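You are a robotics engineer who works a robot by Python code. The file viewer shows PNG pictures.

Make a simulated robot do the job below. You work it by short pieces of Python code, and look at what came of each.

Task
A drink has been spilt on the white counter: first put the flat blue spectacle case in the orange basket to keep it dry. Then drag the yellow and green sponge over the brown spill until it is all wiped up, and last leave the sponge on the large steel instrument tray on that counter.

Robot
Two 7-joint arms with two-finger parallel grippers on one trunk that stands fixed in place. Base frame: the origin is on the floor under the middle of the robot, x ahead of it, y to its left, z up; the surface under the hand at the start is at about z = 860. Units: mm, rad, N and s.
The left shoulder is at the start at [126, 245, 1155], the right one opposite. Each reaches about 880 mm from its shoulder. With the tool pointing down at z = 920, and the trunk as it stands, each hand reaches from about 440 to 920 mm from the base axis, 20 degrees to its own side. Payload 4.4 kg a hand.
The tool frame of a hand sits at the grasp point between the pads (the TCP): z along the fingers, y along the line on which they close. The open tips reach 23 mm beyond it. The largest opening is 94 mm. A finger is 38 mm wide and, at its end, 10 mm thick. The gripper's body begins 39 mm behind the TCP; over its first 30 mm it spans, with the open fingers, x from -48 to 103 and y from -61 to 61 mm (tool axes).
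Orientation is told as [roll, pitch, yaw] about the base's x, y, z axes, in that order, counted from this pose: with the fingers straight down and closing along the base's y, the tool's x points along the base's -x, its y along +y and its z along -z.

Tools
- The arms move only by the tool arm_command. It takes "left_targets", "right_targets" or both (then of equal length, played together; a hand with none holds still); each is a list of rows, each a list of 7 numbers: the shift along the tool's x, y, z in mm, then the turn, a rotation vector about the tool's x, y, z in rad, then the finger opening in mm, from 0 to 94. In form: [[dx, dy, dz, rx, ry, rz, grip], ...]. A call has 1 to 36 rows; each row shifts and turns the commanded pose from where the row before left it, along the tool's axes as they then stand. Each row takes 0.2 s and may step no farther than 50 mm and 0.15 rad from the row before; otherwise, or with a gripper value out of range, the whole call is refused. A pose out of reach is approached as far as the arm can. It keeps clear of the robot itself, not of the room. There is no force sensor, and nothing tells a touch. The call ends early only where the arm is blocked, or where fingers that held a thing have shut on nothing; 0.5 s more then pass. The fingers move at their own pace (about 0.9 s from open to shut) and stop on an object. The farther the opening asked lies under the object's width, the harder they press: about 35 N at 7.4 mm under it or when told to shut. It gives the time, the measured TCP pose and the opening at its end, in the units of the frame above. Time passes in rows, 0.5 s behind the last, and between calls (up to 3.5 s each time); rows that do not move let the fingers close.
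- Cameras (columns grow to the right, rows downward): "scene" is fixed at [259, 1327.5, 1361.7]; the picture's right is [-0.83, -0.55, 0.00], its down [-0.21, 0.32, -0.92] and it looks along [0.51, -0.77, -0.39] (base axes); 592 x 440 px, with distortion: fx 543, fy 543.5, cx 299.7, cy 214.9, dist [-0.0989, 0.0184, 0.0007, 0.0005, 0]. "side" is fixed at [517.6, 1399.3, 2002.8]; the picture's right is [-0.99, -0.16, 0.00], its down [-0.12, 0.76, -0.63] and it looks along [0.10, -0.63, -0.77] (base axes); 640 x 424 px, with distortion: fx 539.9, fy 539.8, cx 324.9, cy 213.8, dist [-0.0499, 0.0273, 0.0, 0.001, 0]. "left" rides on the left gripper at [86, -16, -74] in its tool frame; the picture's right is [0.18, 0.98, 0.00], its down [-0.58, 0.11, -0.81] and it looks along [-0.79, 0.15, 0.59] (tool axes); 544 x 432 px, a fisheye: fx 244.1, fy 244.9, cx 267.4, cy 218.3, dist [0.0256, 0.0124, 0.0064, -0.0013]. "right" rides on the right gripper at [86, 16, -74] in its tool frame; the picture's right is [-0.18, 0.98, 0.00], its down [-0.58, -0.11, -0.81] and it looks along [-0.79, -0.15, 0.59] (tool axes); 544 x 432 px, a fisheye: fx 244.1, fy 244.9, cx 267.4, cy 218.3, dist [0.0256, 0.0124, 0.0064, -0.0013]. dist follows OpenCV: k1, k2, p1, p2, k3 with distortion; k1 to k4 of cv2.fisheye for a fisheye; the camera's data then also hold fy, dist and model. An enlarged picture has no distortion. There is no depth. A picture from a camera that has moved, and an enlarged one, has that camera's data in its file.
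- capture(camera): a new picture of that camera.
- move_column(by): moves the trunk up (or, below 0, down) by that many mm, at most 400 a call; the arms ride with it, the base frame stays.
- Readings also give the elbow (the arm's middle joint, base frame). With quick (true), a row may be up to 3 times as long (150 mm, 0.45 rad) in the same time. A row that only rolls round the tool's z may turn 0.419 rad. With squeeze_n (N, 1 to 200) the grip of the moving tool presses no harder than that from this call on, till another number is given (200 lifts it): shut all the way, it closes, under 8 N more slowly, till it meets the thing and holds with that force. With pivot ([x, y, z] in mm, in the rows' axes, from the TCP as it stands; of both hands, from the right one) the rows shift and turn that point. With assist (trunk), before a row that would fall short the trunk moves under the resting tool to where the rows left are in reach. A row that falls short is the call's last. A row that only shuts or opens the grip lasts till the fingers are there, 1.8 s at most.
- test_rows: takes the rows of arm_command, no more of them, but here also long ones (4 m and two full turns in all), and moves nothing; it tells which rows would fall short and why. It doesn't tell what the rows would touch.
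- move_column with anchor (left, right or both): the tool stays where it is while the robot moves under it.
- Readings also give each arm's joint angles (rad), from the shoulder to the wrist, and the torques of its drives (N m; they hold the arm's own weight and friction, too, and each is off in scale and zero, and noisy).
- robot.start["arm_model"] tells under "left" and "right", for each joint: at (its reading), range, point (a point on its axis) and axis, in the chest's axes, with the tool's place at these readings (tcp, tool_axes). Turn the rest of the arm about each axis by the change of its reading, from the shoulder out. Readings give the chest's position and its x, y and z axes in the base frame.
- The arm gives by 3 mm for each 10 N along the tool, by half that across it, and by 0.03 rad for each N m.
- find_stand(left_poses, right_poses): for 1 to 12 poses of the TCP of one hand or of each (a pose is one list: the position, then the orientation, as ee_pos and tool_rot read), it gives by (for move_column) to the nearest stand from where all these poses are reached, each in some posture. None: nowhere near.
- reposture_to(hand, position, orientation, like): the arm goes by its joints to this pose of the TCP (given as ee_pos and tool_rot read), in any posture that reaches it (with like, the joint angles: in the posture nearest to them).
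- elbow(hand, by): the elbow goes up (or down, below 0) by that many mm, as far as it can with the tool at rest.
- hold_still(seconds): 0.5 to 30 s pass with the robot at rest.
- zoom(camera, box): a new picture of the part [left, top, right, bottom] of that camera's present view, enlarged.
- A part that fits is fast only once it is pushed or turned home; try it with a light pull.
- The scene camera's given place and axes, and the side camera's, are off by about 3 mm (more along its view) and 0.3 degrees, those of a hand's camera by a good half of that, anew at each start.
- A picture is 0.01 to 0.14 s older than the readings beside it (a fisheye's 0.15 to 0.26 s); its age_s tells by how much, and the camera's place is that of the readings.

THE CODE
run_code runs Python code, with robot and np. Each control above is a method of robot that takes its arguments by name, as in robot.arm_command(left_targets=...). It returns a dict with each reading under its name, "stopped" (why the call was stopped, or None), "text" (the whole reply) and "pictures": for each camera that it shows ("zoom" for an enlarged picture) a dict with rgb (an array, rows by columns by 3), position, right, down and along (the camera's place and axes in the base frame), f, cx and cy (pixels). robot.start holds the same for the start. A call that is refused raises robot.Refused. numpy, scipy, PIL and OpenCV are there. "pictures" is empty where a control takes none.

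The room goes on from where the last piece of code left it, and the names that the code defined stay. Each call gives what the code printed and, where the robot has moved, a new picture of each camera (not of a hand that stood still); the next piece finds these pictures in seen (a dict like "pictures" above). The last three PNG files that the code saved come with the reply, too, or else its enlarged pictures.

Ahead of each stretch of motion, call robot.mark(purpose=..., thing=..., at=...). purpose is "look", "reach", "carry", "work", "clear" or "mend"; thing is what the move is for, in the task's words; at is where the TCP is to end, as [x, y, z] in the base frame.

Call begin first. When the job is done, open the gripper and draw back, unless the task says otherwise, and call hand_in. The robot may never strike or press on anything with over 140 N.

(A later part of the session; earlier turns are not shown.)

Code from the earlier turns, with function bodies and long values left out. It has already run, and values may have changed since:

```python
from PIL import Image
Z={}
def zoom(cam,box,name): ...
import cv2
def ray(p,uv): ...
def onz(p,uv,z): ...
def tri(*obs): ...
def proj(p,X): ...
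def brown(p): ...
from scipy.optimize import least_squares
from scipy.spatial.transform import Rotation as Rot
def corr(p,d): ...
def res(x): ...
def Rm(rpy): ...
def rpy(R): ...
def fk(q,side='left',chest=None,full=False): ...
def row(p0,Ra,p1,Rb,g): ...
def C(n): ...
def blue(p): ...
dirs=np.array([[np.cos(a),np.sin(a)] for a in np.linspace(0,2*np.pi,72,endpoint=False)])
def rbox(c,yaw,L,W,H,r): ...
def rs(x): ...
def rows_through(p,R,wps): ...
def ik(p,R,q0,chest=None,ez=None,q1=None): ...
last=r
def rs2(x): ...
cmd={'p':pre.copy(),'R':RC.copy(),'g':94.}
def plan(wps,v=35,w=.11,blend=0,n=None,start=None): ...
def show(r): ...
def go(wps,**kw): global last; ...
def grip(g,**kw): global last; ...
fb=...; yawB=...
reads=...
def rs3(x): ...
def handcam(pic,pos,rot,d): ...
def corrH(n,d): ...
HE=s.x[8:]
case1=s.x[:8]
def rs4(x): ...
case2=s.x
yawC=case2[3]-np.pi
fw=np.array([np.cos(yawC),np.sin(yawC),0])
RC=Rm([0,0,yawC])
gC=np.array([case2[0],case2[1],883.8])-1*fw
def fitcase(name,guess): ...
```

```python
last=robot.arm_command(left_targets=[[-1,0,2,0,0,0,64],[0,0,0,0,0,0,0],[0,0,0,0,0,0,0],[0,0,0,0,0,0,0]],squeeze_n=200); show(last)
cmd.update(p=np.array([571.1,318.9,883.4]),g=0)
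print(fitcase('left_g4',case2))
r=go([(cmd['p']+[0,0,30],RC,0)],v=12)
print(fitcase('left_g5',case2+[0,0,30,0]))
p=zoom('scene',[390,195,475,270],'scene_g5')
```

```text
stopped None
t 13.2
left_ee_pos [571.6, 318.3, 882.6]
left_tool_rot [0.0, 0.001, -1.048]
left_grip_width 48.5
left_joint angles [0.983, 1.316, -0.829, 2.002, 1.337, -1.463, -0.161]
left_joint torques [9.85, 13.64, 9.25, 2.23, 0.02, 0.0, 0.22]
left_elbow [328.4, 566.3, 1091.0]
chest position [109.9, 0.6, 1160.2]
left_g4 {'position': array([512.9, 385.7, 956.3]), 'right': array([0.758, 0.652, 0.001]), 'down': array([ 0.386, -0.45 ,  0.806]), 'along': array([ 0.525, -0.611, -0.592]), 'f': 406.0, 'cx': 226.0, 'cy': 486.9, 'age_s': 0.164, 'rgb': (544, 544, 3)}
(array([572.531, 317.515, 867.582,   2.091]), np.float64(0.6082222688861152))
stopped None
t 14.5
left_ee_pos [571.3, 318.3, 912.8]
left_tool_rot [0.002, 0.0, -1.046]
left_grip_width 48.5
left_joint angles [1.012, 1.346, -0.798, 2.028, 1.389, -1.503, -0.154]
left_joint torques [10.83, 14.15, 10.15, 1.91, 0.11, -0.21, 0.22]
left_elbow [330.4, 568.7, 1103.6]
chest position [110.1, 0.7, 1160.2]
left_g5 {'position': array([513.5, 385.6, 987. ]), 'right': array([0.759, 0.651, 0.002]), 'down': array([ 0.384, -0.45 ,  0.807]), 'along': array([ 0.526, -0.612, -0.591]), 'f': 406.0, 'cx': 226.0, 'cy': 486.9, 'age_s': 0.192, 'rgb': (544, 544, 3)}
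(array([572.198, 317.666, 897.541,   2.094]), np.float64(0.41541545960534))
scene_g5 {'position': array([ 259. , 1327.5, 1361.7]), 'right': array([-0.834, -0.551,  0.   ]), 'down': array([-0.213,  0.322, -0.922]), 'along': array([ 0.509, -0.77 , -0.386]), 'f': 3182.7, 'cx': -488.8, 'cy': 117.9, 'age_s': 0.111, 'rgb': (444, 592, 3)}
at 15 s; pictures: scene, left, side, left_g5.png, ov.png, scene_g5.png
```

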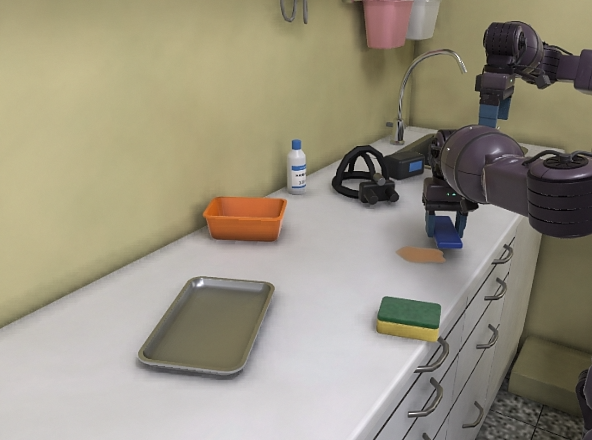

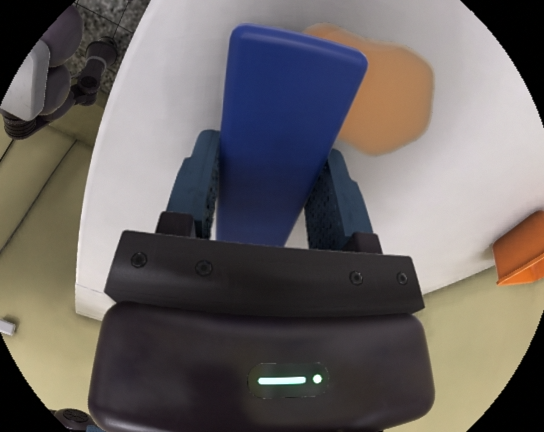

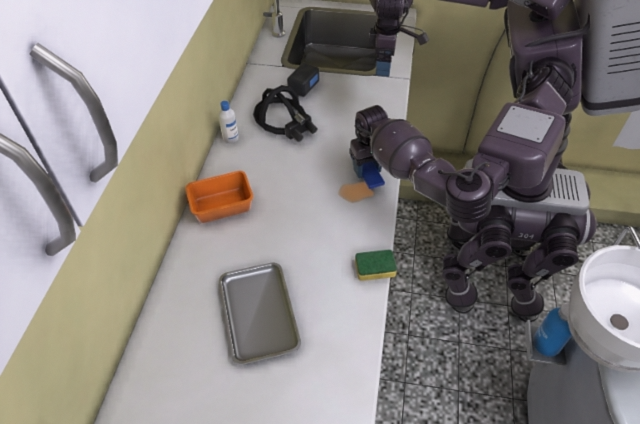

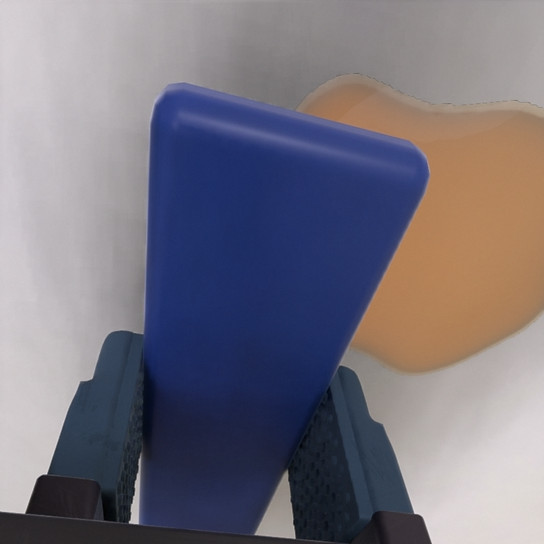

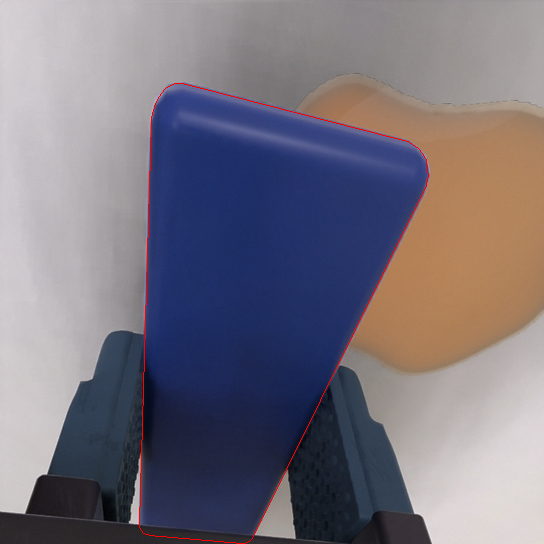

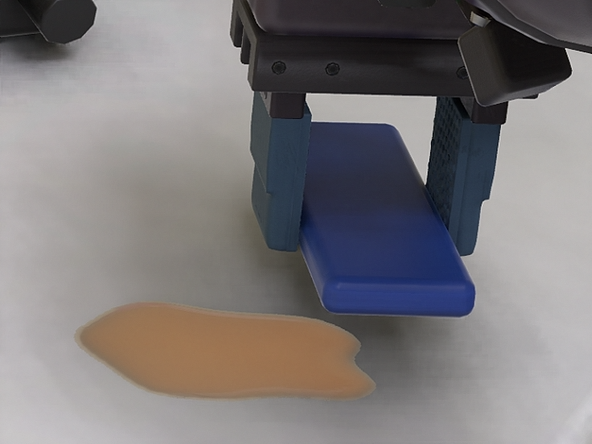

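```python
cmd['p']=np.array([571.4,318.4,912.9])
RB=Rm([0,-.1,yawB]); gB=np.array([954,488,892.])
robot.mark(purpose="carry",thing="flat blue spectacle case",at=[float(v) for v in gB])
r=go([([750,390,962],RB,0)],v=25,w=.11)
if r and not r['stopped']:
    last=robot.move_column(by=-160,anchor='left'); print(last['text'])
```

```text
stopped None
t 18.3
left_ee_pos [750.9, 391.0, 961.6]
left_tool_rot [0.001, -0.099, 0.507]
left_grip_width 48.5
left_joint angles [1.253, 1.114, -0.744, 1.361, 1.265, -1.618, 0.951]
left_joint torques [15.8, 13.62, 10.14, 2.42, 0.04, -0.16, 0.26]
left_elbow [411.7, 506.5, 1094.2]
chest position [109.7, 0.8, 1160.6]
t: 21.2
left_ee_pos: [748.0, 388.9, 963.5]
left_tool_rot: [0.001, -0.103, 0.503]
left_grip_width: 48.5
left_joint angles: [1.71, 1.527, -0.386, 1.773, 1.515, -1.955, 1.148]
left_joint torques: [10.24, 13.9, 9.55, 0.13, -0.25, -0.02, 0.17]
left_elbow: [470.6, 555.6, 981.2]
right_ee_pos: [560.8, 71.6, 941.8]
right_tool_rot: [0.005, -0.005, -0.003]
right_grip_width: 94.1
right_joint angles: [2.257, 0.562, -0.911, 2.044, -1.504, 2.004, -1.178]
right_joint torques: [21.92, 4.91, 7.33, 0.45, -0.04, -0.12, 0.22]
right_elbow: [652.9, -230.3, 955.2]
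trunk travel left (down, up): [-7.0, 381.0]
chest position: [226.7, 0.8, 999.0]
chest axes: [[0.6534, 0.0, -0.757], [0.0, 1.0, 0.0], [0.757, 0.0, 0.6534]]
at 21 s; pictures: scene, right, left, side
```

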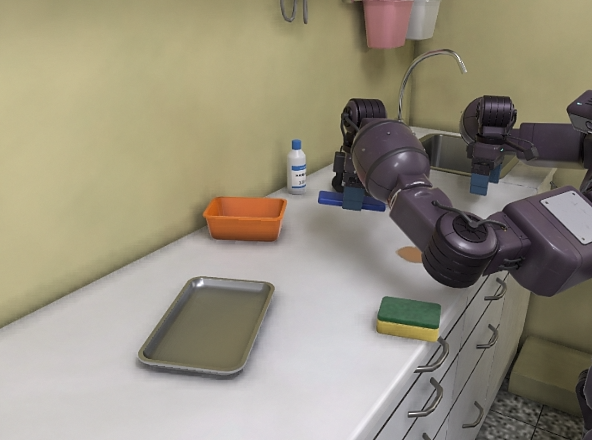

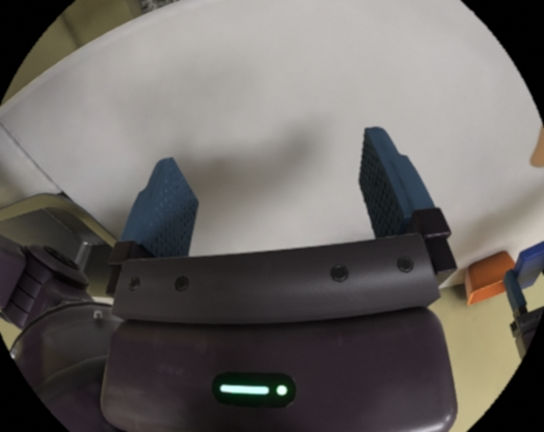

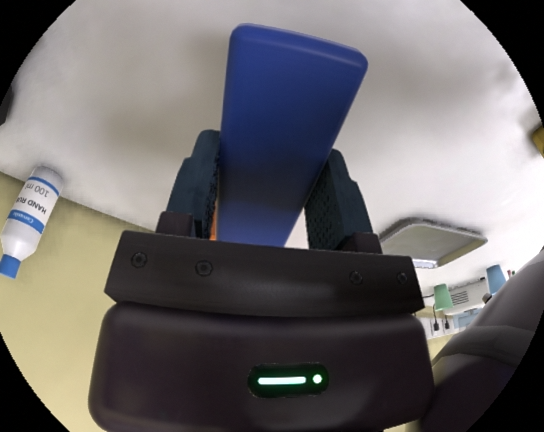

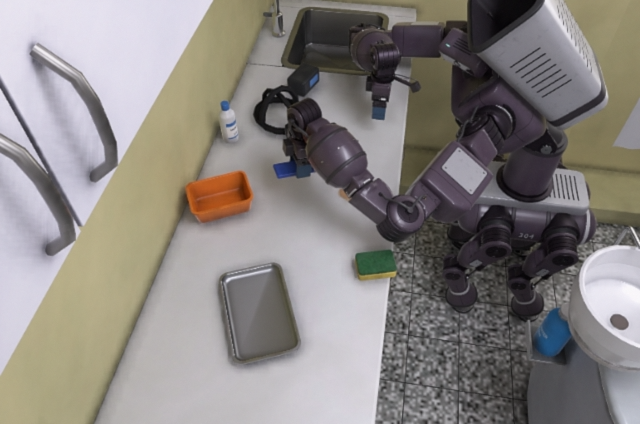

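```python
CH=(np.array(last['chest position']),np.array(last['chest axes']).T)
bc=np.array([955,488.7,0]); lb=np.array([-fb[1],fb[0],0])
def loc(X): X=np.array(X)-bc; return np.array([X@fb,X@lb,X[2]]).round(1)
def ortho(p,z,c,ex,ey,W=220,H=160,sc=3):
    u,v=np.meshgrid((np.arange(W*sc)/sc-W/2),(np.arange(H*sc)/sc-H/2))
    P=np.array([c[0],c[1],z])+u.reshape(-1,1)*ex-v.reshape(-1,1)*ey
    q=proj(p,P).astype(np.float32).reshape(H*sc,W*sc,2)
    im=cv2.remap(p['rgb'],q[...,0],q[...,1],cv2.INTER_LINEAR)
    for a in range(-100,101,20):
        for b in range(-60,61,20):
            cv2.circle(im,(int((a+W/2)*sc),int((H/2-b)*sc)),2 if a or b else 4,(0,0,255),-1)
    return im
Image.fromarray(ortho(C('side_basket'),921.8,bc,fb,lb)).save('o1.png')
Image.fromarray(ortho(C('scene_basket'),921.8,bc,fb,lb)).save('o2.png')
Image.fromarray(np.vstack([ortho(C('side_basket'),862,bc,fb,lb),ortho(C('scene_basket'),862,bc,fb,lb)])).save('o3.png')
q=np.array(last['left_joint angles'])
for z in [962,892]:
    print(ik(np.array([954,488,z]),RB,q))
```

```text
(array([ 2.379,  1.049, -0.825,  0.395,  1.046, -1.755,  0.324]), np.float64(0.0001690808148073232), array([ 613.198,  395.366, 1042.426]))
(array([ 2.196,  1.088, -0.768,  0.555,  1.09 , -1.694,  0.404]), np.float64(8.66698393562732e-05), array([603.435, 420.331, 992.681]))
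at 21 s; pictures: o1.png, o2.png, o3.png
```

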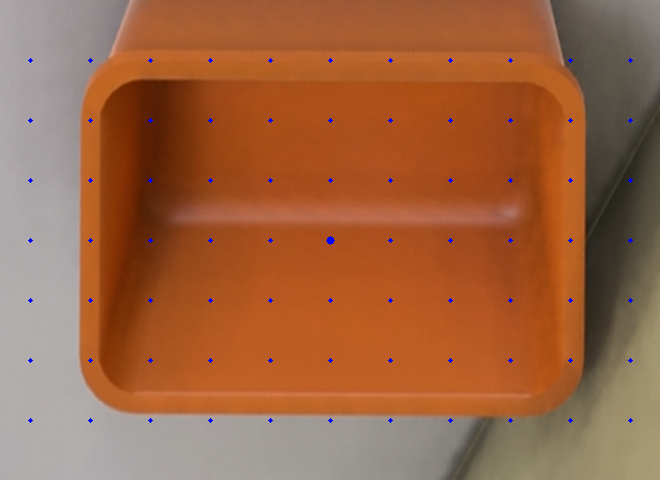

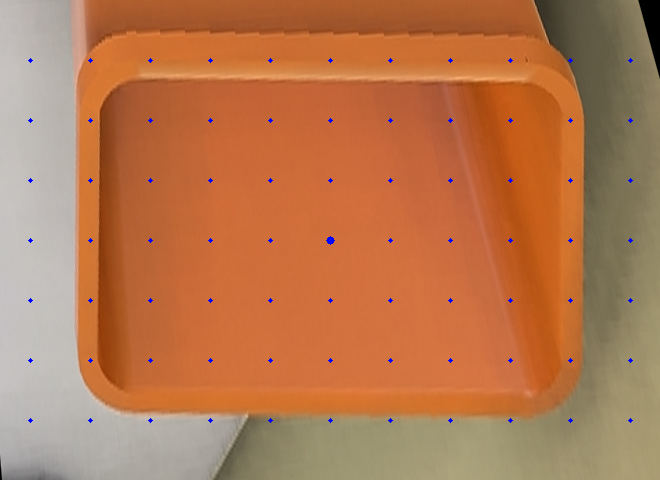

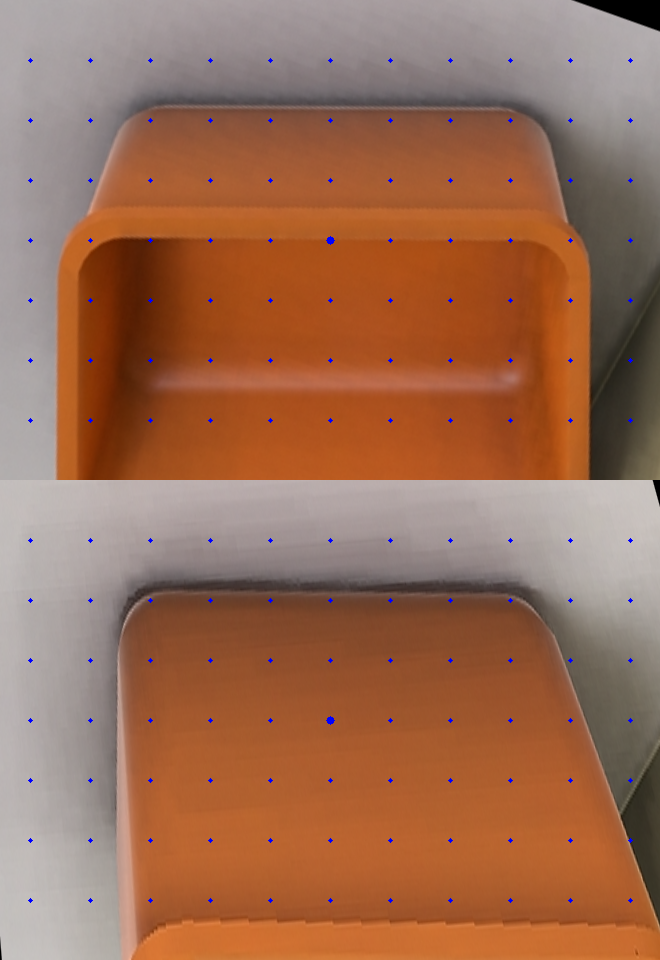

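```python
def sync():
    cmd.update(p=np.array(last['left_ee_pos']),R=Rm(last['left_tool_rot']))
sync()
bc=np.array([954.9,489.8,0])
r=go([(bc-2.5*fb+[0,0,961],RB,0)],v=24)
zoom('side',[170,135,280,235],'side_b2')
zoom('scene',[190,160,300,250],'scene_b2')
Image.fromarray(np.vstack([ortho(C('side_b2'),953,bc,fb,lb),ortho(C('scene_b2'),953,bc,fb,lb)])).save('o3.png')
```

```text
stopped None
t 24.0
left_ee_pos [954.2, 487.9, 958.2]
left_tool_rot [-0.001, -0.095, 0.504]
left_grip_width 48.5
left_joint angles [2.389, 1.044, -0.857, 0.367, 1.072, -1.742, 0.311]
left_joint torques [17.35, 5.62, 3.65, 4.92, -0.12, -0.01, 0.29]
left_elbow [612.6, 391.9, 1044.2]
chest position [227.0, 0.8, 998.7]
side_b2 {'position': array([ 517.6, 1399.3, 2002.8]), 'right': array([-0.987, -0.162,  0.   ]), 'down': array([-0.125,  0.764, -0.633]), 'along': array([ 0.102, -0.625, -0.774]), 'f': 2266.4, 'cx': 741.3, 'cy': 332.7, 'age_s': 0.105, 'rgb': (422, 640, 3)}
scene_b2 {'position': array([ 259. , 1327.5, 1361.7]), 'right': array([-0.834, -0.551,  0.   ]), 'down': array([-0.213,  0.322, -0.922]), 'along': array([ 0.509, -0.77 , -0.386]), 'f': 2665.9, 'cx': 566.0, 'cy': 270.9, 'age_s': 0.104, 'rgb': (444, 592, 3)}
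at 24 s; pictures: scene, left, side, side_b2.png, scene_b2.png, o3.png
```

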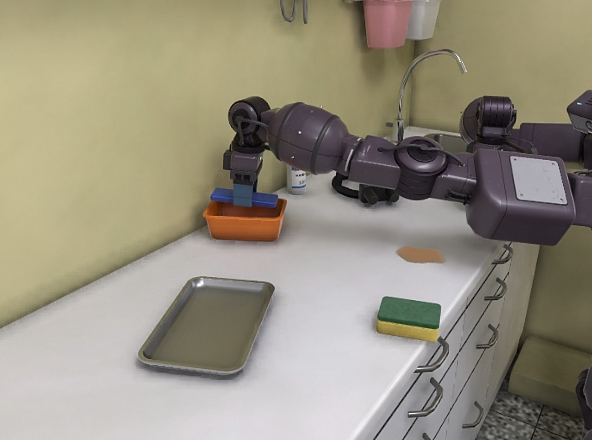

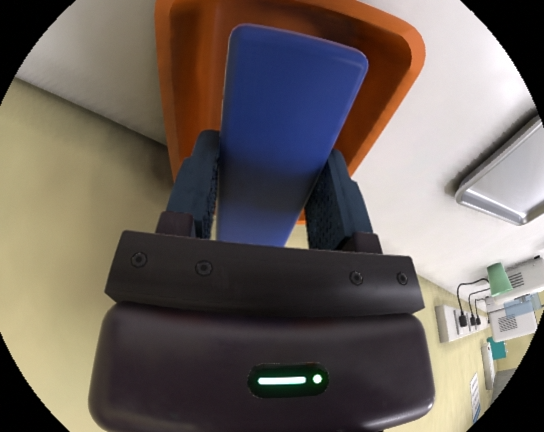

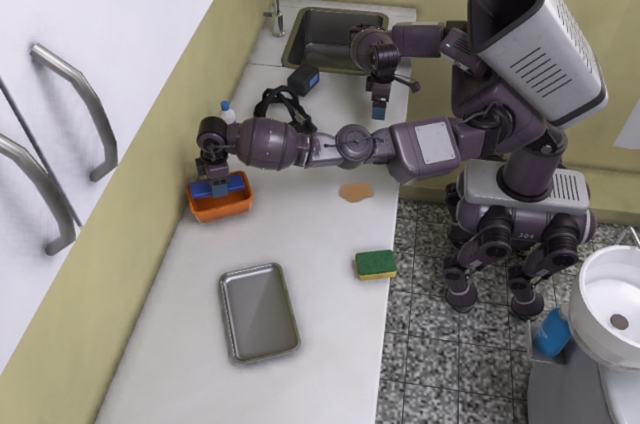

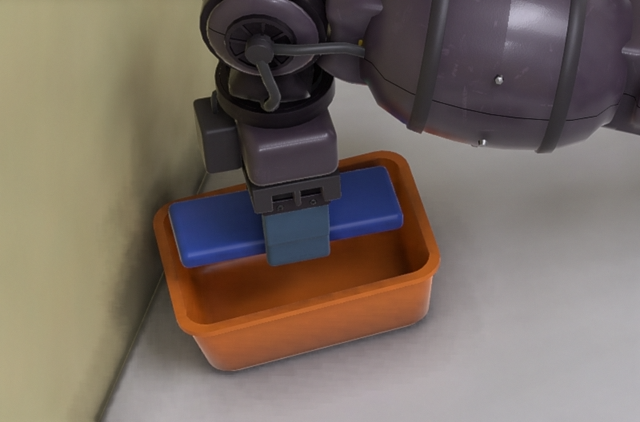

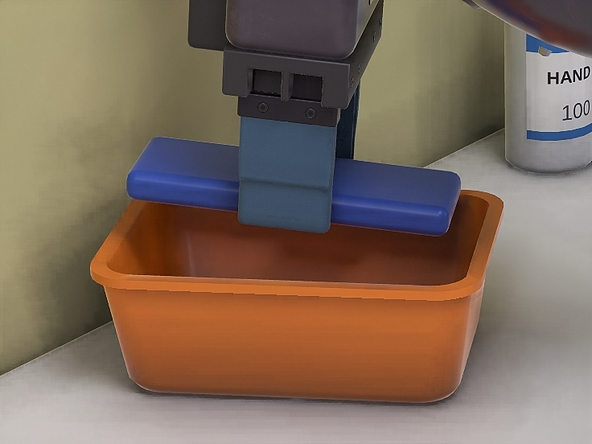

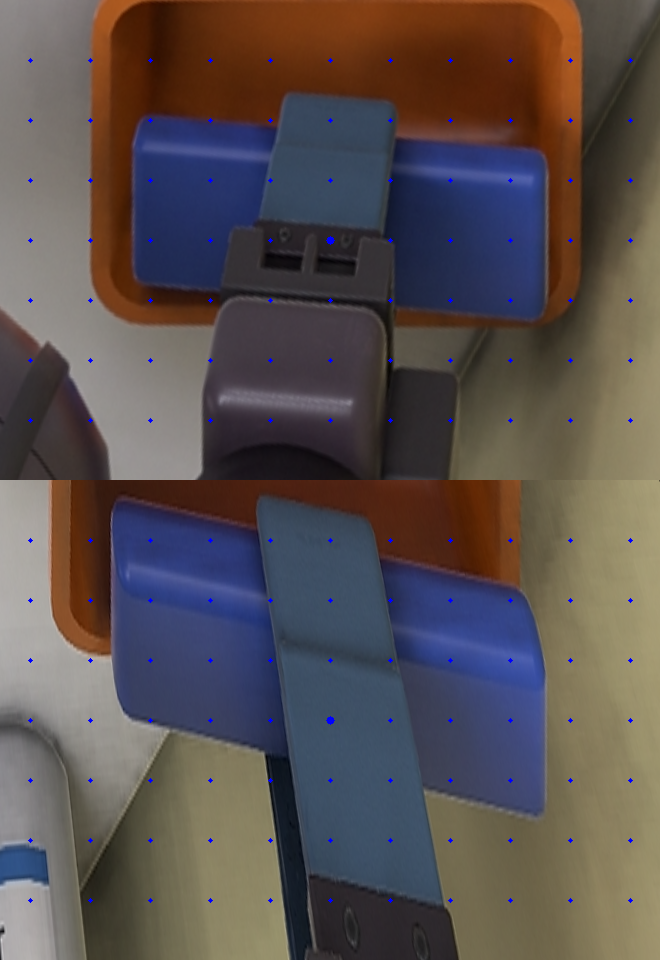

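```python
def blue2(p,box):
    im=p['rgb'].astype(float)
    m=(((im[...,2]-im[...,0])>25)&((im[...,2]-im[...,1])>30)&((im[...,2]-im[...,1])>1.5*(im[...,1]-im[...,0]))).astype(np.uint8)
    mm=np.zeros_like(m);mm[box[1]:box[3],box[0]:box[2]]=1;m&=mm
    n,lab,stt,cen=cv2.connectedComponentsWithStats(m)
    ys,xs=np.nonzero(np.isin(lab,[i for i in range(1,n) if stt[i,4]>800]));return np.stack([xs,ys],1).astype(float)
su={'side_b2':(blue2(Z['side_b2'],[150,160,420,280])@dirs.T).max(0)+.4,'scene_b2':(blue2(Z['scene_b2'],[110,125,480,250])@dirs.T).max(0)+.4}
def f(x):
    P=rbox(np.zeros(3),0,x[5],*case1[5:])@Rot.from_euler('xyz',[0,x[4],x[3]]).as_matrix().T+x[:3]
    return np.concatenate([(proj(C(n),P)@dirs.T).max(0)-su[n] for n in su])
s=least_squares(f,[955,489,944,.5,-.1,139],loss='soft_l1');print(s.x,np.std(s.fun),loc(s.x[:3]),loc(last['left_ee_pos']))
for a,b in [((280,208),(263,108)),((314,203),(310,113))]:
    X,e=tri((C('side_b2'),a),(C('scene_b2'),b)); print(Rm(last['left_tool_rot']).T@(X-last['left_ee_pos']),e)
```

```text
[956.97  490.371 943.947   0.505  -0.094 139.184] 0.5679346593168889 [  2.1  -0.5 943.9] [ -1.5  -1.3 958.2]
[-11.746  39.835 -33.789] [0.3, 0.3]
[  8.419  42.108 -34.969] [0.1, 0.1]
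at 24 s; pictures: none, as the robot has not moved
```

```python
sync()
RB2=Rm([0,-.04,yawB])
gB=cmd['p']-.9*fb+.6*lb; gB[2]=891.5
robot.mark(purpose="carry",thing="flat blue spectacle case",at=[float(v) for v in gB])
r=go([(gB,RB2,0)],v=11)
zoom('side',[170,135,280,235],'side_b3')
zoom('scene',[190,160,300,250],'scene_b3');
```

```text
stopped None
t 26.3
left_ee_pos [952.0, 489.2, 891.8]
left_tool_rot [-0.003, -0.045, 0.505]
left_grip_width 48.5
left_joint angles [2.26, 1.044, -0.806, 0.407, 1.101, -1.709, 0.33]
left_joint torques [17.75, 7.36, 4.24, 4.22, -0.03, -0.04, 0.19]
left_elbow [614.1, 403.4, 1007.5]
chest position [227.0, 0.6, 998.7]
side_b3 {'position': array([ 517.6, 1399.3, 2002.8]), 'right': array([-0.987, -0.162,  0.   ]), 'down': array([-0.125,  0.764, -0.633]), 'along': array([ 0.102, -0.625, -0.774]), 'f': 2266.4, 'cx': 741.3, 'cy': 332.7, 'age_s': 0.113, 'rgb': (422, 640, 3)}
scene_b3 {'position': array([ 259. , 1327.5, 1361.7]), 'right': array([-0.834, -0.551,  0.   ]), 'down': array([-0.213,  0.322, -0.922]), 'along': array([ 0.509, -0.77 , -0.386]), 'f': 2665.9, 'cx': 566.0, 'cy': 270.9, 'age_s': 0.112, 'rgb': (444, 592, 3)}
at 26 s; pictures: scene, left, side, side_b3.png, scene_b3.png
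```

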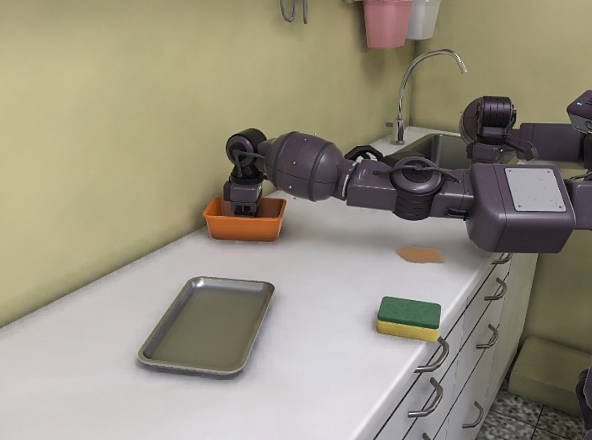

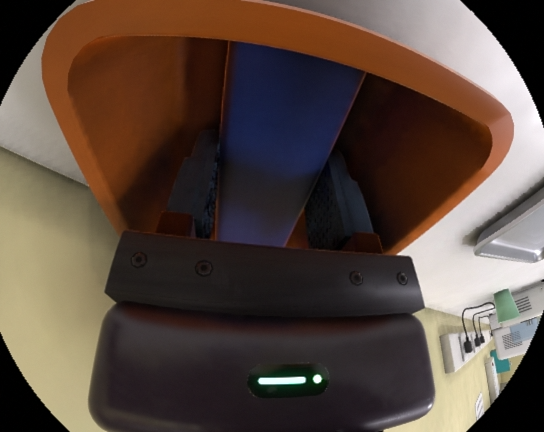

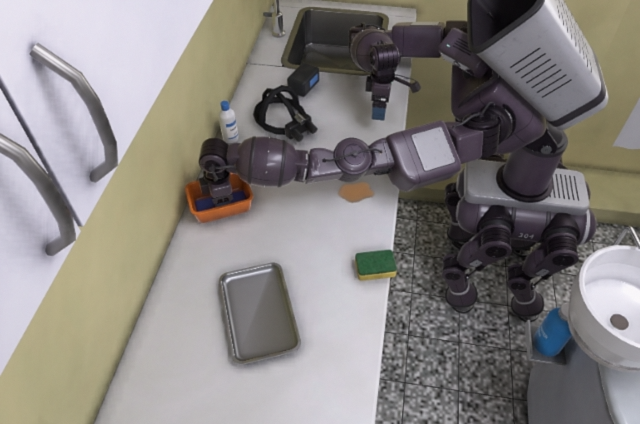

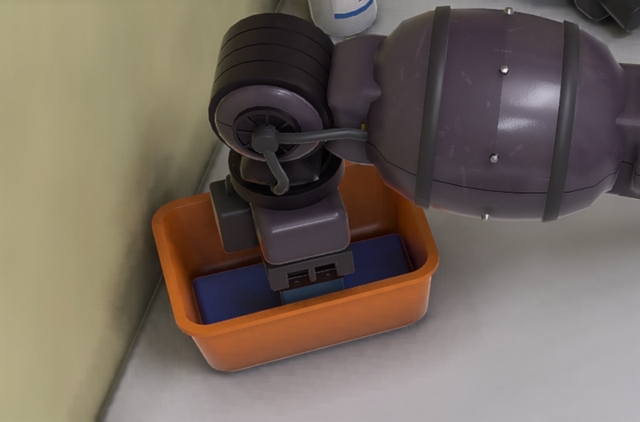

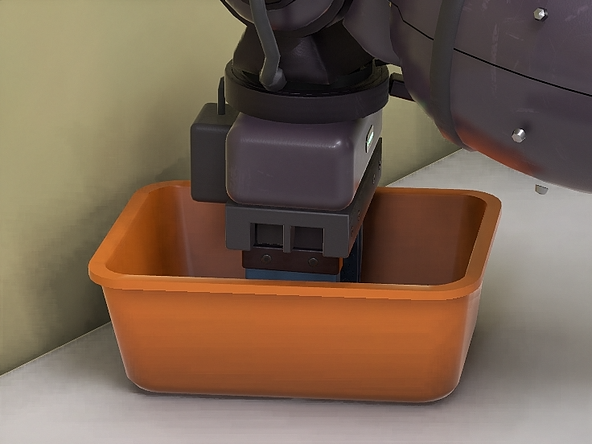

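```python
def spmask(p,box=None):
    hsv=cv2.cvtColor(cv2.GaussianBlur(p['rgb'],(3,3),0),cv2.COLOR_RGB2HSV)
    m=(((hsv[...,0]>=20)&(hsv[...,0]<95)&(hsv[...,1]>75)&(hsv[...,2]>35))).astype(np.uint8)
    m=cv2.morphologyEx(m,cv2.MORPH_OPEN,np.ones((5,5),np.uint8));m=cv2.morphologyEx(m,cv2.MORPH_CLOSE,np.ones((9,9),np.uint8))
    n,lab,stt,cen=cv2.connectedComponentsWithStats(m);i=1+np.argmax(stt[1:,4])
    ys,xs=np.nonzero(lab==i);return np.stack([xs,ys],1).astype(float)
def spbox(c,yaw,L,W,H,r,e=2.):
    a=np.linspace(0,np.pi/2,8);P=[]
    for i in(-1,1):
        for j in(-1,1):
            for k in(-1,1):
                for b in np.linspace(0,np.pi/2,4):
                    rr=r-e+e*np.cos(b);P+=[[i*(L/2-r+rr*np.cos(t)),j*(W/2-r+rr*np.sin(t)),k*(H/2-e+e*np.sin(b))] for t in a]
    return np.array(P)@Rot.from_euler('z',yaw).as_matrix().T+c
su={n:(spmask(Z[n])@dirs.T).max(0)+.4 for n in['side_sponge','scene_sponge']}
s=least_squares(lambda x:np.concatenate([(proj(C(n),spbox(x[:3],*x[3:]))@dirs.T).max(0)-su[n] for n in su]),[515,629,878,.31,95,65,34,8],loss='soft_l1');print(s.x,np.std(s.fun));sponge=s.x
def spill(tag,box_side=[310,160,400,222],box_scene=[370,225,470,290]):
    out=[]
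    for cam,box in [('side',box_side),('scene',box_scene)]:
        r=robot.zoom(camera=cam,box=box);Z[cam+'_'+tag]=r['pictures']['zoom']
        out.append(ortho(C(cam+'_'+tag),860.7,[600,380],np.array([1.,0,0]),np.array([0,1.,0]),W=280,H=160))
    Image.fromarray(np.vstack(out)).save('spill.png')
spill('s1')
q=np.array(last['left_joint angles'])
for nm,p_,y_ in [('sp',[512,628,895],.31),('w0',[510,390,895],-1.57),('w1',[690,390,895],-1.57),('tray',[780,770,898],.43)]:
    for ez in [980,1040,1100]:
        print(nm,*ik(np.array(p_),Rm([0,-.2,y_]),np.array([1.5,1.5,-.4,2,1.5,-1.7,.5]),ez=ez))
```

```text
[515.888 627.259 874.948   0.295  94.693  68.646  25.587   7.849] 7.271754570296636
sp [-0.322  1.261  1.37   1.972  1.54  -1.596  0.368] 1.966807003703486e-05 [142.411 608.964 979.997]
sp [-0.599  1.287  1.466  1.969  1.634 -1.411  0.364] 1.3327325484312179e-05 [ 134.921  603.997 1039.996]
sp [-0.888  1.296  1.573  1.968  1.733 -1.227  0.343] 8.495741022796004e-06 [ 138.388  592.848 1099.996]
w0 [-0.084  1.478  1.192  2.37   1.879 -1.638 -0.83 ] 5.029662276748991e-05 [235.424 621.203 979.996]
w0 [-0.484  1.52   1.461  2.364  1.911 -1.467 -0.888] 3.4716566302925646e-05 [ 223.405  617.418 1039.994]
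w0 [-0.914  1.514  1.758  2.365  1.951 -1.298 -0.952] 1.9610464728593194e-05 [ 218.959  605.489 1099.992]
w1 [ 1.143  1.66  -0.038  1.901  1.796 -1.662 -0.926] 2.8552821501287003e-05 [396.739 592.489 980.   ]
w1 [ 1.336  1.831 -0.369  1.913  1.913 -1.482 -0.977] 2.7541871611148358e-05 [ 386.982  590.819 1040.   ]
w1 [ 2.967  1.883 -2.106  1.94   1.91  -1.378 -1.014] 0.13329525971723602 [ 384.543  584.869 1077.699]
tray [ 1.76   1.477 -0.203  0.563  0.997 -1.649 -0.149] 0.0001338974922242788 [483.834 548.56  980.004]
tray [ 2.234  1.638 -1.472  0.584  1.8   -1.402 -0.106] 0.00012510452921377048 [ 469.49  554.05 1039.99]
tray [ 2.738  1.557 -2.566  0.572  2.421 -1.233 -0.209] 0.24977707590872394 [ 484.327  535.379 1082.942]
at 26 s; pictures: spill.png
```

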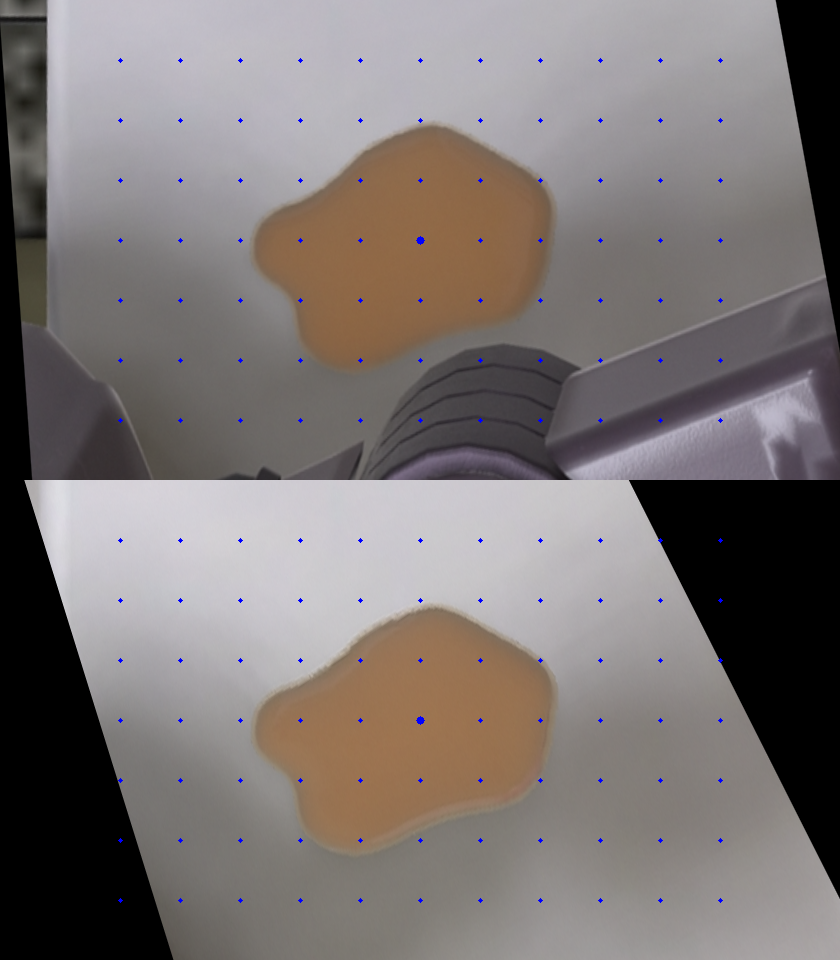

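```python
sync()
def T(w): 
    t=robot.test_rows(left_targets=[[float(a) for a in r_] for r_ in rows_through(cmd['p'],cmd['R'],w)]); return t['text']
base=[([950,488,960],[0,-.12,.503],59),([700,600,965],[0,-.2,.4],90),([500,624,965],[0,-.2,.31],90),([512,628,895],[0,-.2,.31],90),([512,628,920],[0,-.2,.31],60)]
print(T(base))
for yw in [-1.27,-.8,0,.3]:
    w=base+[([512,352,915],[0,-.2,yw],60),([512,352,893],[0,-.2,yw],60),([690,408,893],[0,-.2,yw],60),([690,408,940],[0,-.2,yw],60),([780,770,940],[0,-.2,.43],60),([780,770,898],[0,-.2,.43],60)]
    print(yw,T(w))
for yw in [.3,0]:
    w=base+[([572,460,915],[0,-.2,yw],60),([572,460,893],[0,-.2,yw],60),([620,300,893],[0,-.2,yw],60),([620,300,940],[0,-.2,yw],60),([780,770,940],[0,-.2,.43],60),([780,770,898],[0,-.2,.43],60)]
    print('along y',yw,T(w))
```

```text
every row is in reach
-1.27 left hand would fall short: row 6, 7, 8, 9, 10 (row 6: the arm would meet the other arm; short by 83.0 mm and 0.471 rad; another posture of the arm reaches the last pose; with assist the robot looks for a place from which the rows are in reach)
-0.8 left hand would fall short: row 6, 7, 8, 9, 10 (row 6: the arm would meet the other arm; short by 141.0 mm and 0.576 rad; another posture of the arm reaches the last pose; with assist the robot looks for a place from which the rows are in reach)
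0 left hand would fall short: row 6, 7, 8, 9, 10 (row 6: the arm would meet the other arm; short by 154.0 mm and 0.175 rad; another posture of the arm reaches the last pose; with assist the robot looks for a place from which the rows are in reach)
0.3 left hand would fall short: row 6, 7, 8, 9, 10 (row 6: the arm would meet the other arm; short by 159.0 mm and 0.0 rad; another posture of the arm reaches the last pose; with assist the robot looks for a place from which the rows are in reach)
along y 0.3 left hand would fall short: row 6, 7, 8, 9, 10 (row 6: the arm would meet the other arm; short by 72.0 mm and 0.0 rad; another posture of the arm reaches the last pose; with assist the robot looks for a place from which the rows are in reach)
along y 0 left hand would fall short: row 6, 7, 8, 9, 10 (row 6: the arm would meet the other arm; short by 65.0 mm and 0.105 rad; another posture of the arm reaches the last pose; with assist the robot looks for a place from which the rows are in reach)
at 26 s; pictures: scene, side
```

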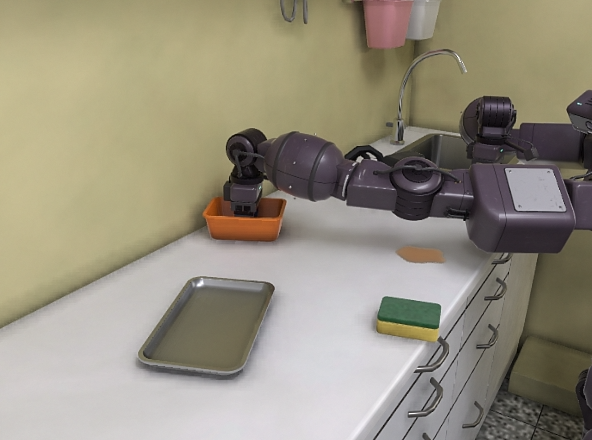

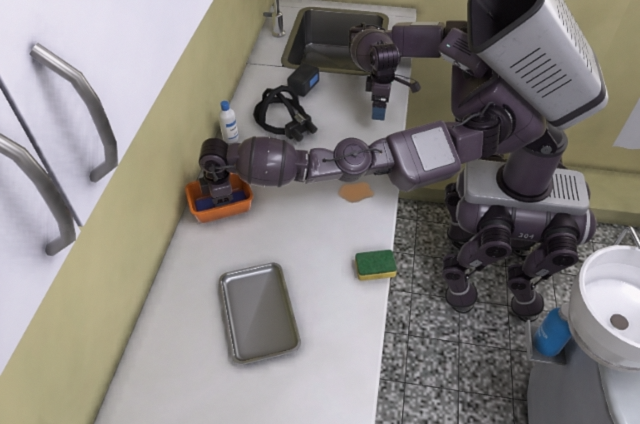

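```python
robot.mark(purpose="clear",thing="flat blue spectacle case",at=[800,520,968])
r=grip(59)
RS=Rm([0,-.2,.31])
r=go([(np.array([cmd['p'][0]-2,cmd['p'][1]-1,962]),Rm([0,-.11,yawB]),59),([905,497,968],Rm([0,-.15,.47]),59),([800,520,968],Rm([0,-.2,.42]),88)],v=22,blend=8)
zoom('side',[170,135,280,235],'side_b4');
```

```text
stopped None
t 27.0
left_ee_pos [952.2, 489.2, 891.5]
left_tool_rot [0.007, -0.043, 0.503]
left_grip_width 58.9
left_joint angles [2.265, 1.038, -0.813, 0.396, 1.094, -1.709, 0.326]
left_joint torques [17.86, 7.13, 3.88, 4.28, -0.08, -0.14, 0.21]
left_elbow [615.4, 396.8, 1006.0]
chest position [227.0, 0.7, 998.7]
stopped None
t 29.9
left_ee_pos [802.3, 520.2, 969.6]
left_tool_rot [0.005, -0.194, 0.415]
left_grip_width 87.9
left_joint angles [1.85, 1.656, -0.651, 1.426, 1.473, -1.728, 0.663]
left_joint torques [10.31, 13.69, 10.03, 0.09, -0.07, -0.05, 0.18]
left_elbow [450.4, 565.8, 1022.8]
chest position [225.9, 0.1, 999.6]
side_b4 {'position': array([ 517.6, 1399.3, 2002.8]), 'right': array([-0.987, -0.162,  0.   ]), 'down': array([-0.125,  0.764, -0.633]), 'along': array([ 0.102, -0.625, -0.774]), 'f': 2266.4, 'cx': 741.3, 'cy': 332.7, 'age_s': 0.114, 'rgb': (422, 640, 3)}
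at 30 s; pictures: scene, left, side, side_b4.png
```

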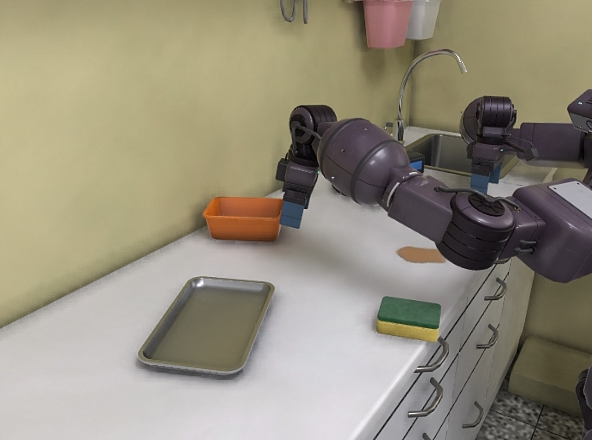

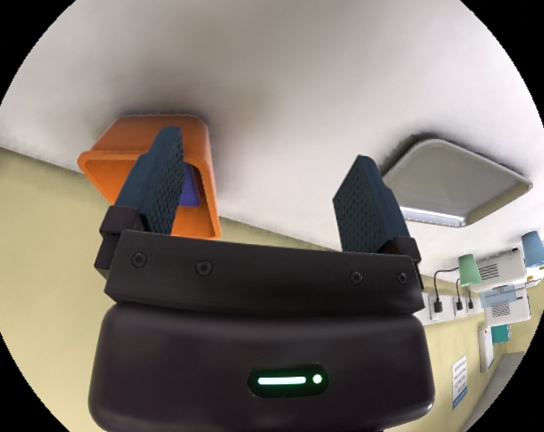

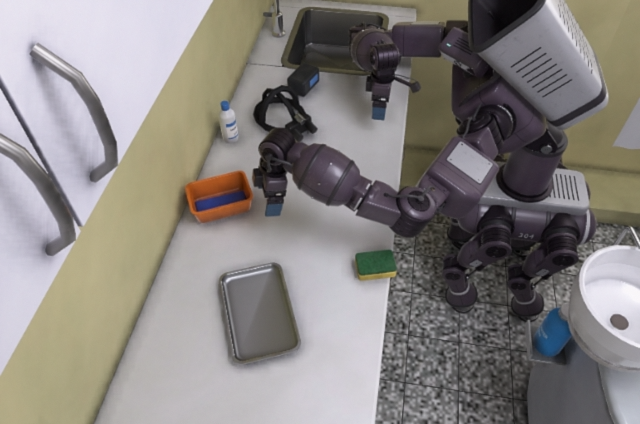

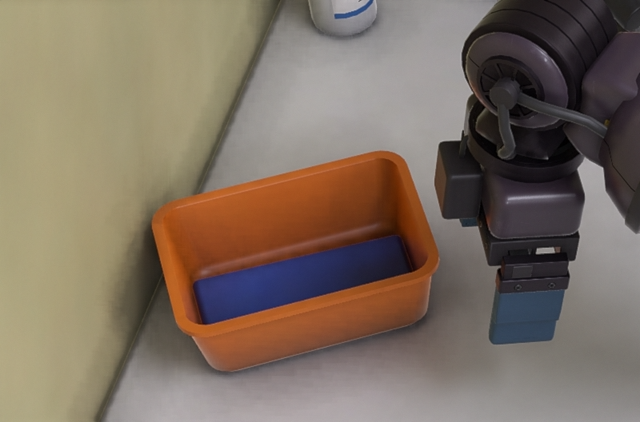

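```python
CHlow=CH
robot.mark(purpose="reach",thing="yellow and green sponge",at=[513,628,893])
last=robot.move_column(by=160,anchor='left'); print(last['text'])
CH=(np.array(last['chest position']),np.array(last['chest axes']).T); sync()
base=[([500,624,965],[0,-.2,.31],88),([512,628,895],[0,-.2,.31],88),([512,628,920],[0,-.2,.31],60)]
print(T(base))
for yw in [-1.27,-.8,0,.3]:
    w=base+[([512,352,915],[0,-.2,yw],60),([512,352,893],[0,-.2,yw],60),([690,408,893],[0,-.2,yw],60),([690,408,940],[0,-.2,yw],60),([780,580,940],[0,-.2,.43],60)]
    print(yw,T(w))
```

```text
t: 33.0
left_ee_pos: [802.8, 520.4, 965.3]
left_tool_rot: [0.005, -0.191, 0.415]
left_grip_width: 87.9
left_joint angles: [1.426, 1.152, -0.984, 0.911, 1.391, -1.388, 0.487]
left_joint torques: [16.41, 14.49, 8.53, 1.36, -0.12, -0.09, 0.29]
left_elbow: [427.3, 497.3, 1135.4]
right_ee_pos: [561.9, 69.2, 1099.2]
right_tool_rot: [0.003, -0.003, -0.001]
right_grip_width: 94.1
right_joint angles: [1.843, 0.553, -1.051, 1.74, -1.52, 1.791, -1.557]
right_joint torques: [24.99, 6.54, 8.79, 0.93, 0.1, 0.08, 0.03]
right_elbow: [533.1, -267.1, 1182.1]
trunk travel left (down, up): [-167.0, 221.0]
chest position: [112.3, -0.6, 1158.7]
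chest axes: [[0.9494, 0.0, -0.314], [0.0, 1.0, 0.0001], [0.314, -0.0001, 0.9494]]
every row is in reach
-1.27 every row is in reach
-0.8 every row is in reach
0 every row is in reach
0.3 every row is in reach
at 33 s; pictures: scene, right, side
```

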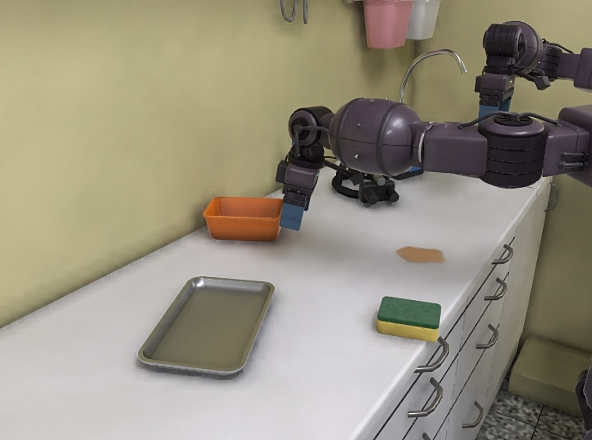

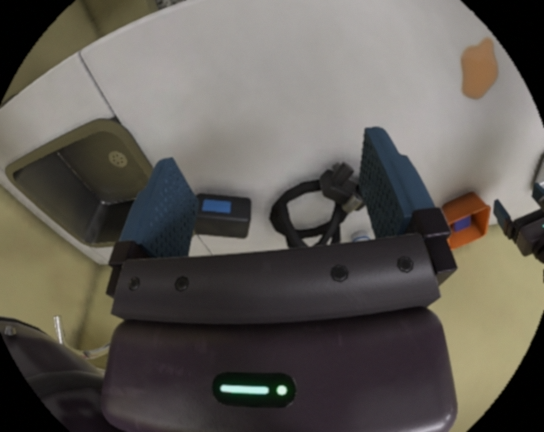

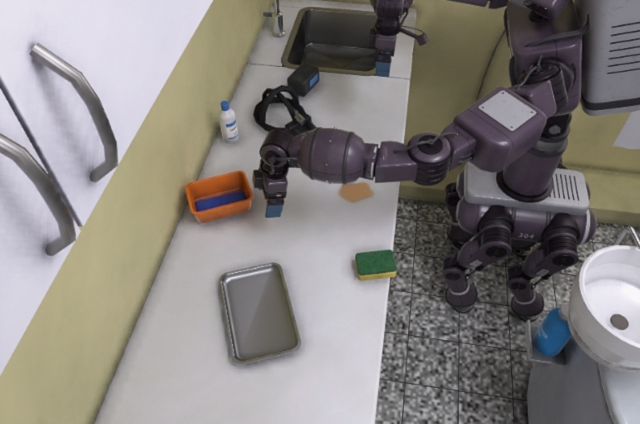

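```python
fs=np.array([np.cos(.31),np.sin(.31),0]); gS=np.array([515.6,628.9,893])-2*fs
r=go([(gS+[3,0,55],RS,88)],v=32)
p=zoom('left',[170,0,410,230],'left_sp'); reads['left_sp']=(last['left_ee_pos'],last['left_tool_rot'])
pc=corrH('left_sp',HE); im=p['rgb'].copy()
h=cv2.convexHull(proj(pc,spbox(np.array([515.6,628.9,877.3]),.31,95,65,34.6,8)).astype(np.float32))
cv2.polylines(im,[h.round().astype(np.int32)],True,(255,0,0),1);Image.fromarray(im).save('ov.png')
```

```text
stopped None
t 35.9
left_ee_pos [515.9, 628.7, 950.3]
left_tool_rot [-0.002, -0.202, 0.312]
left_grip_width 87.9
left_joint angles [0.733, 2.004, -0.962, 1.763, 1.848, -0.806, 0.375]
left_joint torques [5.34, 21.35, 8.89, -2.91, -0.18, -0.05, 0.29]
left_elbow [189.0, 591.8, 1285.5]
chest position [111.8, -0.5, 1158.9]
left_sp {'position': array([ 424.8,  583.3, 1004.8]), 'right': array([-0.474,  0.88 , -0.039]), 'down': array([0.353, 0.231, 0.907]), 'along': array([ 0.807,  0.415, -0.42 ]), 'f': 374.4, 'cx': 210.4, 'cy': 516.3, 'age_s': 0.193, 'rgb': (544, 544, 3)}
at 36 s; pictures: scene, left, side, left_sp.png, ov.png
```

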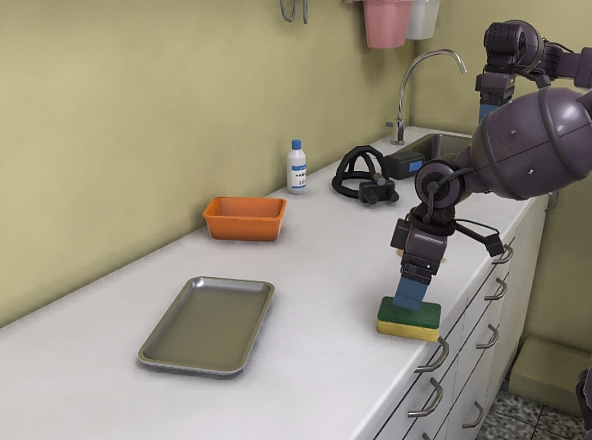

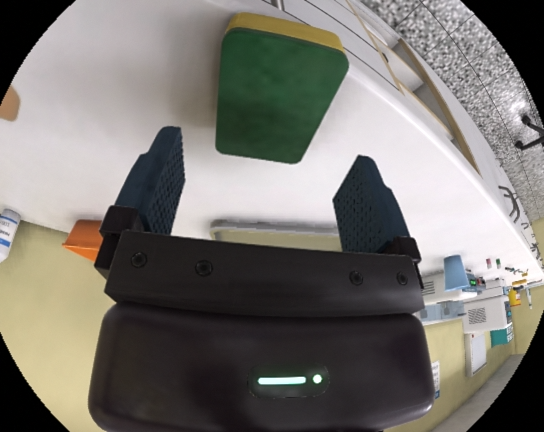

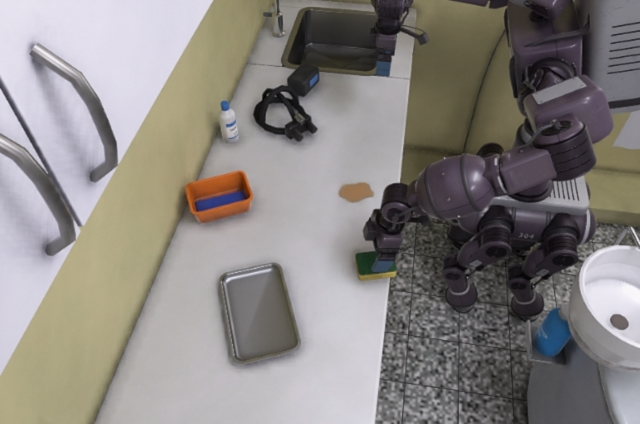

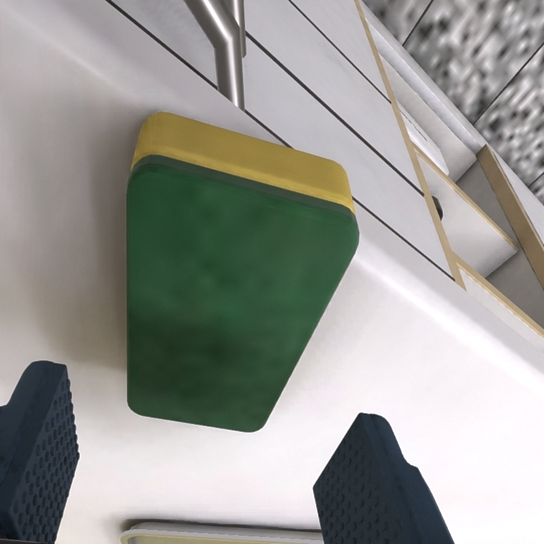

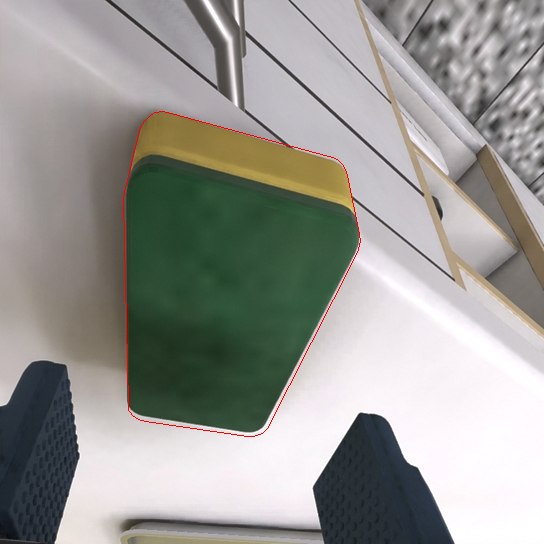

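```python
sync()
r=go([(gS,RS,88)],v=16)
r=grip(54)
p=zoom('left',[150,10,430,250],'left_sp2'); reads['left_sp2']=(last['left_ee_pos'],last['left_tool_rot'])
zoom('scene',[355,265,465,355],'scene_sp2')
sync()
for yw in [-1.27,-.8,0,.3]:
    w=[([513,628,920],[0,-.2,.31],54),([515,352,915],[0,-.2,yw],60),([515,352,893],[0,-.2,yw],60),([690,408,893],[0,-.2,yw],60),([690,408,940],[0,-.2,yw],60),([780,580,940],[0,-.2,.43],60)]
    print(yw,T(w))
```

```text
stopped None
t 37.5
left_ee_pos [513.0, 629.2, 890.6]
left_tool_rot [-0.002, -0.202, 0.312]
left_grip_width 87.9
left_joint angles [0.686, 1.908, -0.988, 1.733, 1.747, -0.735, 0.429]
left_joint torques [5.4, 23.08, 8.35, -2.13, -0.18, 0.07, 0.3]
left_elbow [202.3, 600.0, 1252.7]
chest position [111.9, -0.4, 1158.9]
stopped None
t 38.4
left_ee_pos [512.9, 629.2, 890.8]
left_tool_rot [-0.002, -0.202, 0.312]
left_grip_width 55.5
left_joint angles [0.686, 1.908, -0.988, 1.733, 1.747, -0.737, 0.429]
left_joint torques [5.81, 22.65, 8.41, -2.23, -0.06, -0.01, 0.21]
left_elbow [202.3, 600.0, 1252.7]
chest position [111.8, -0.5, 1158.9]
left_sp2 {'position': array([423.2, 581.2, 947.3]), 'right': array([-0.475,  0.879, -0.04 ]), 'down': array([0.352, 0.231, 0.907]), 'along': array([ 0.806,  0.416, -0.42 ]), 'f': 318.4, 'cx': 215.8, 'cy': 457.3, 'age_s': 0.192, 'rgb': (544, 544, 3)}
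scene_sp2 {'position': array([ 259. , 1327.5, 1361.7]), 'right': array([-0.834, -0.551,  0.   ]), 'down': array([-0.213,  0.322, -0.922]), 'along': array([ 0.509, -0.77 , -0.386]), 'f': 2620.9, 'cx': -242.8, 'cy': -241.9, 'age_s': 0.111, 'rgb': (444, 592, 3)}
-1.27 every row is in reach
-0.8 every row is in reach
0 every row is in reach
0.3 every row is in reach
at 38 s; pictures: scene, left, side, left_sp2.png, scene_sp2.png
```

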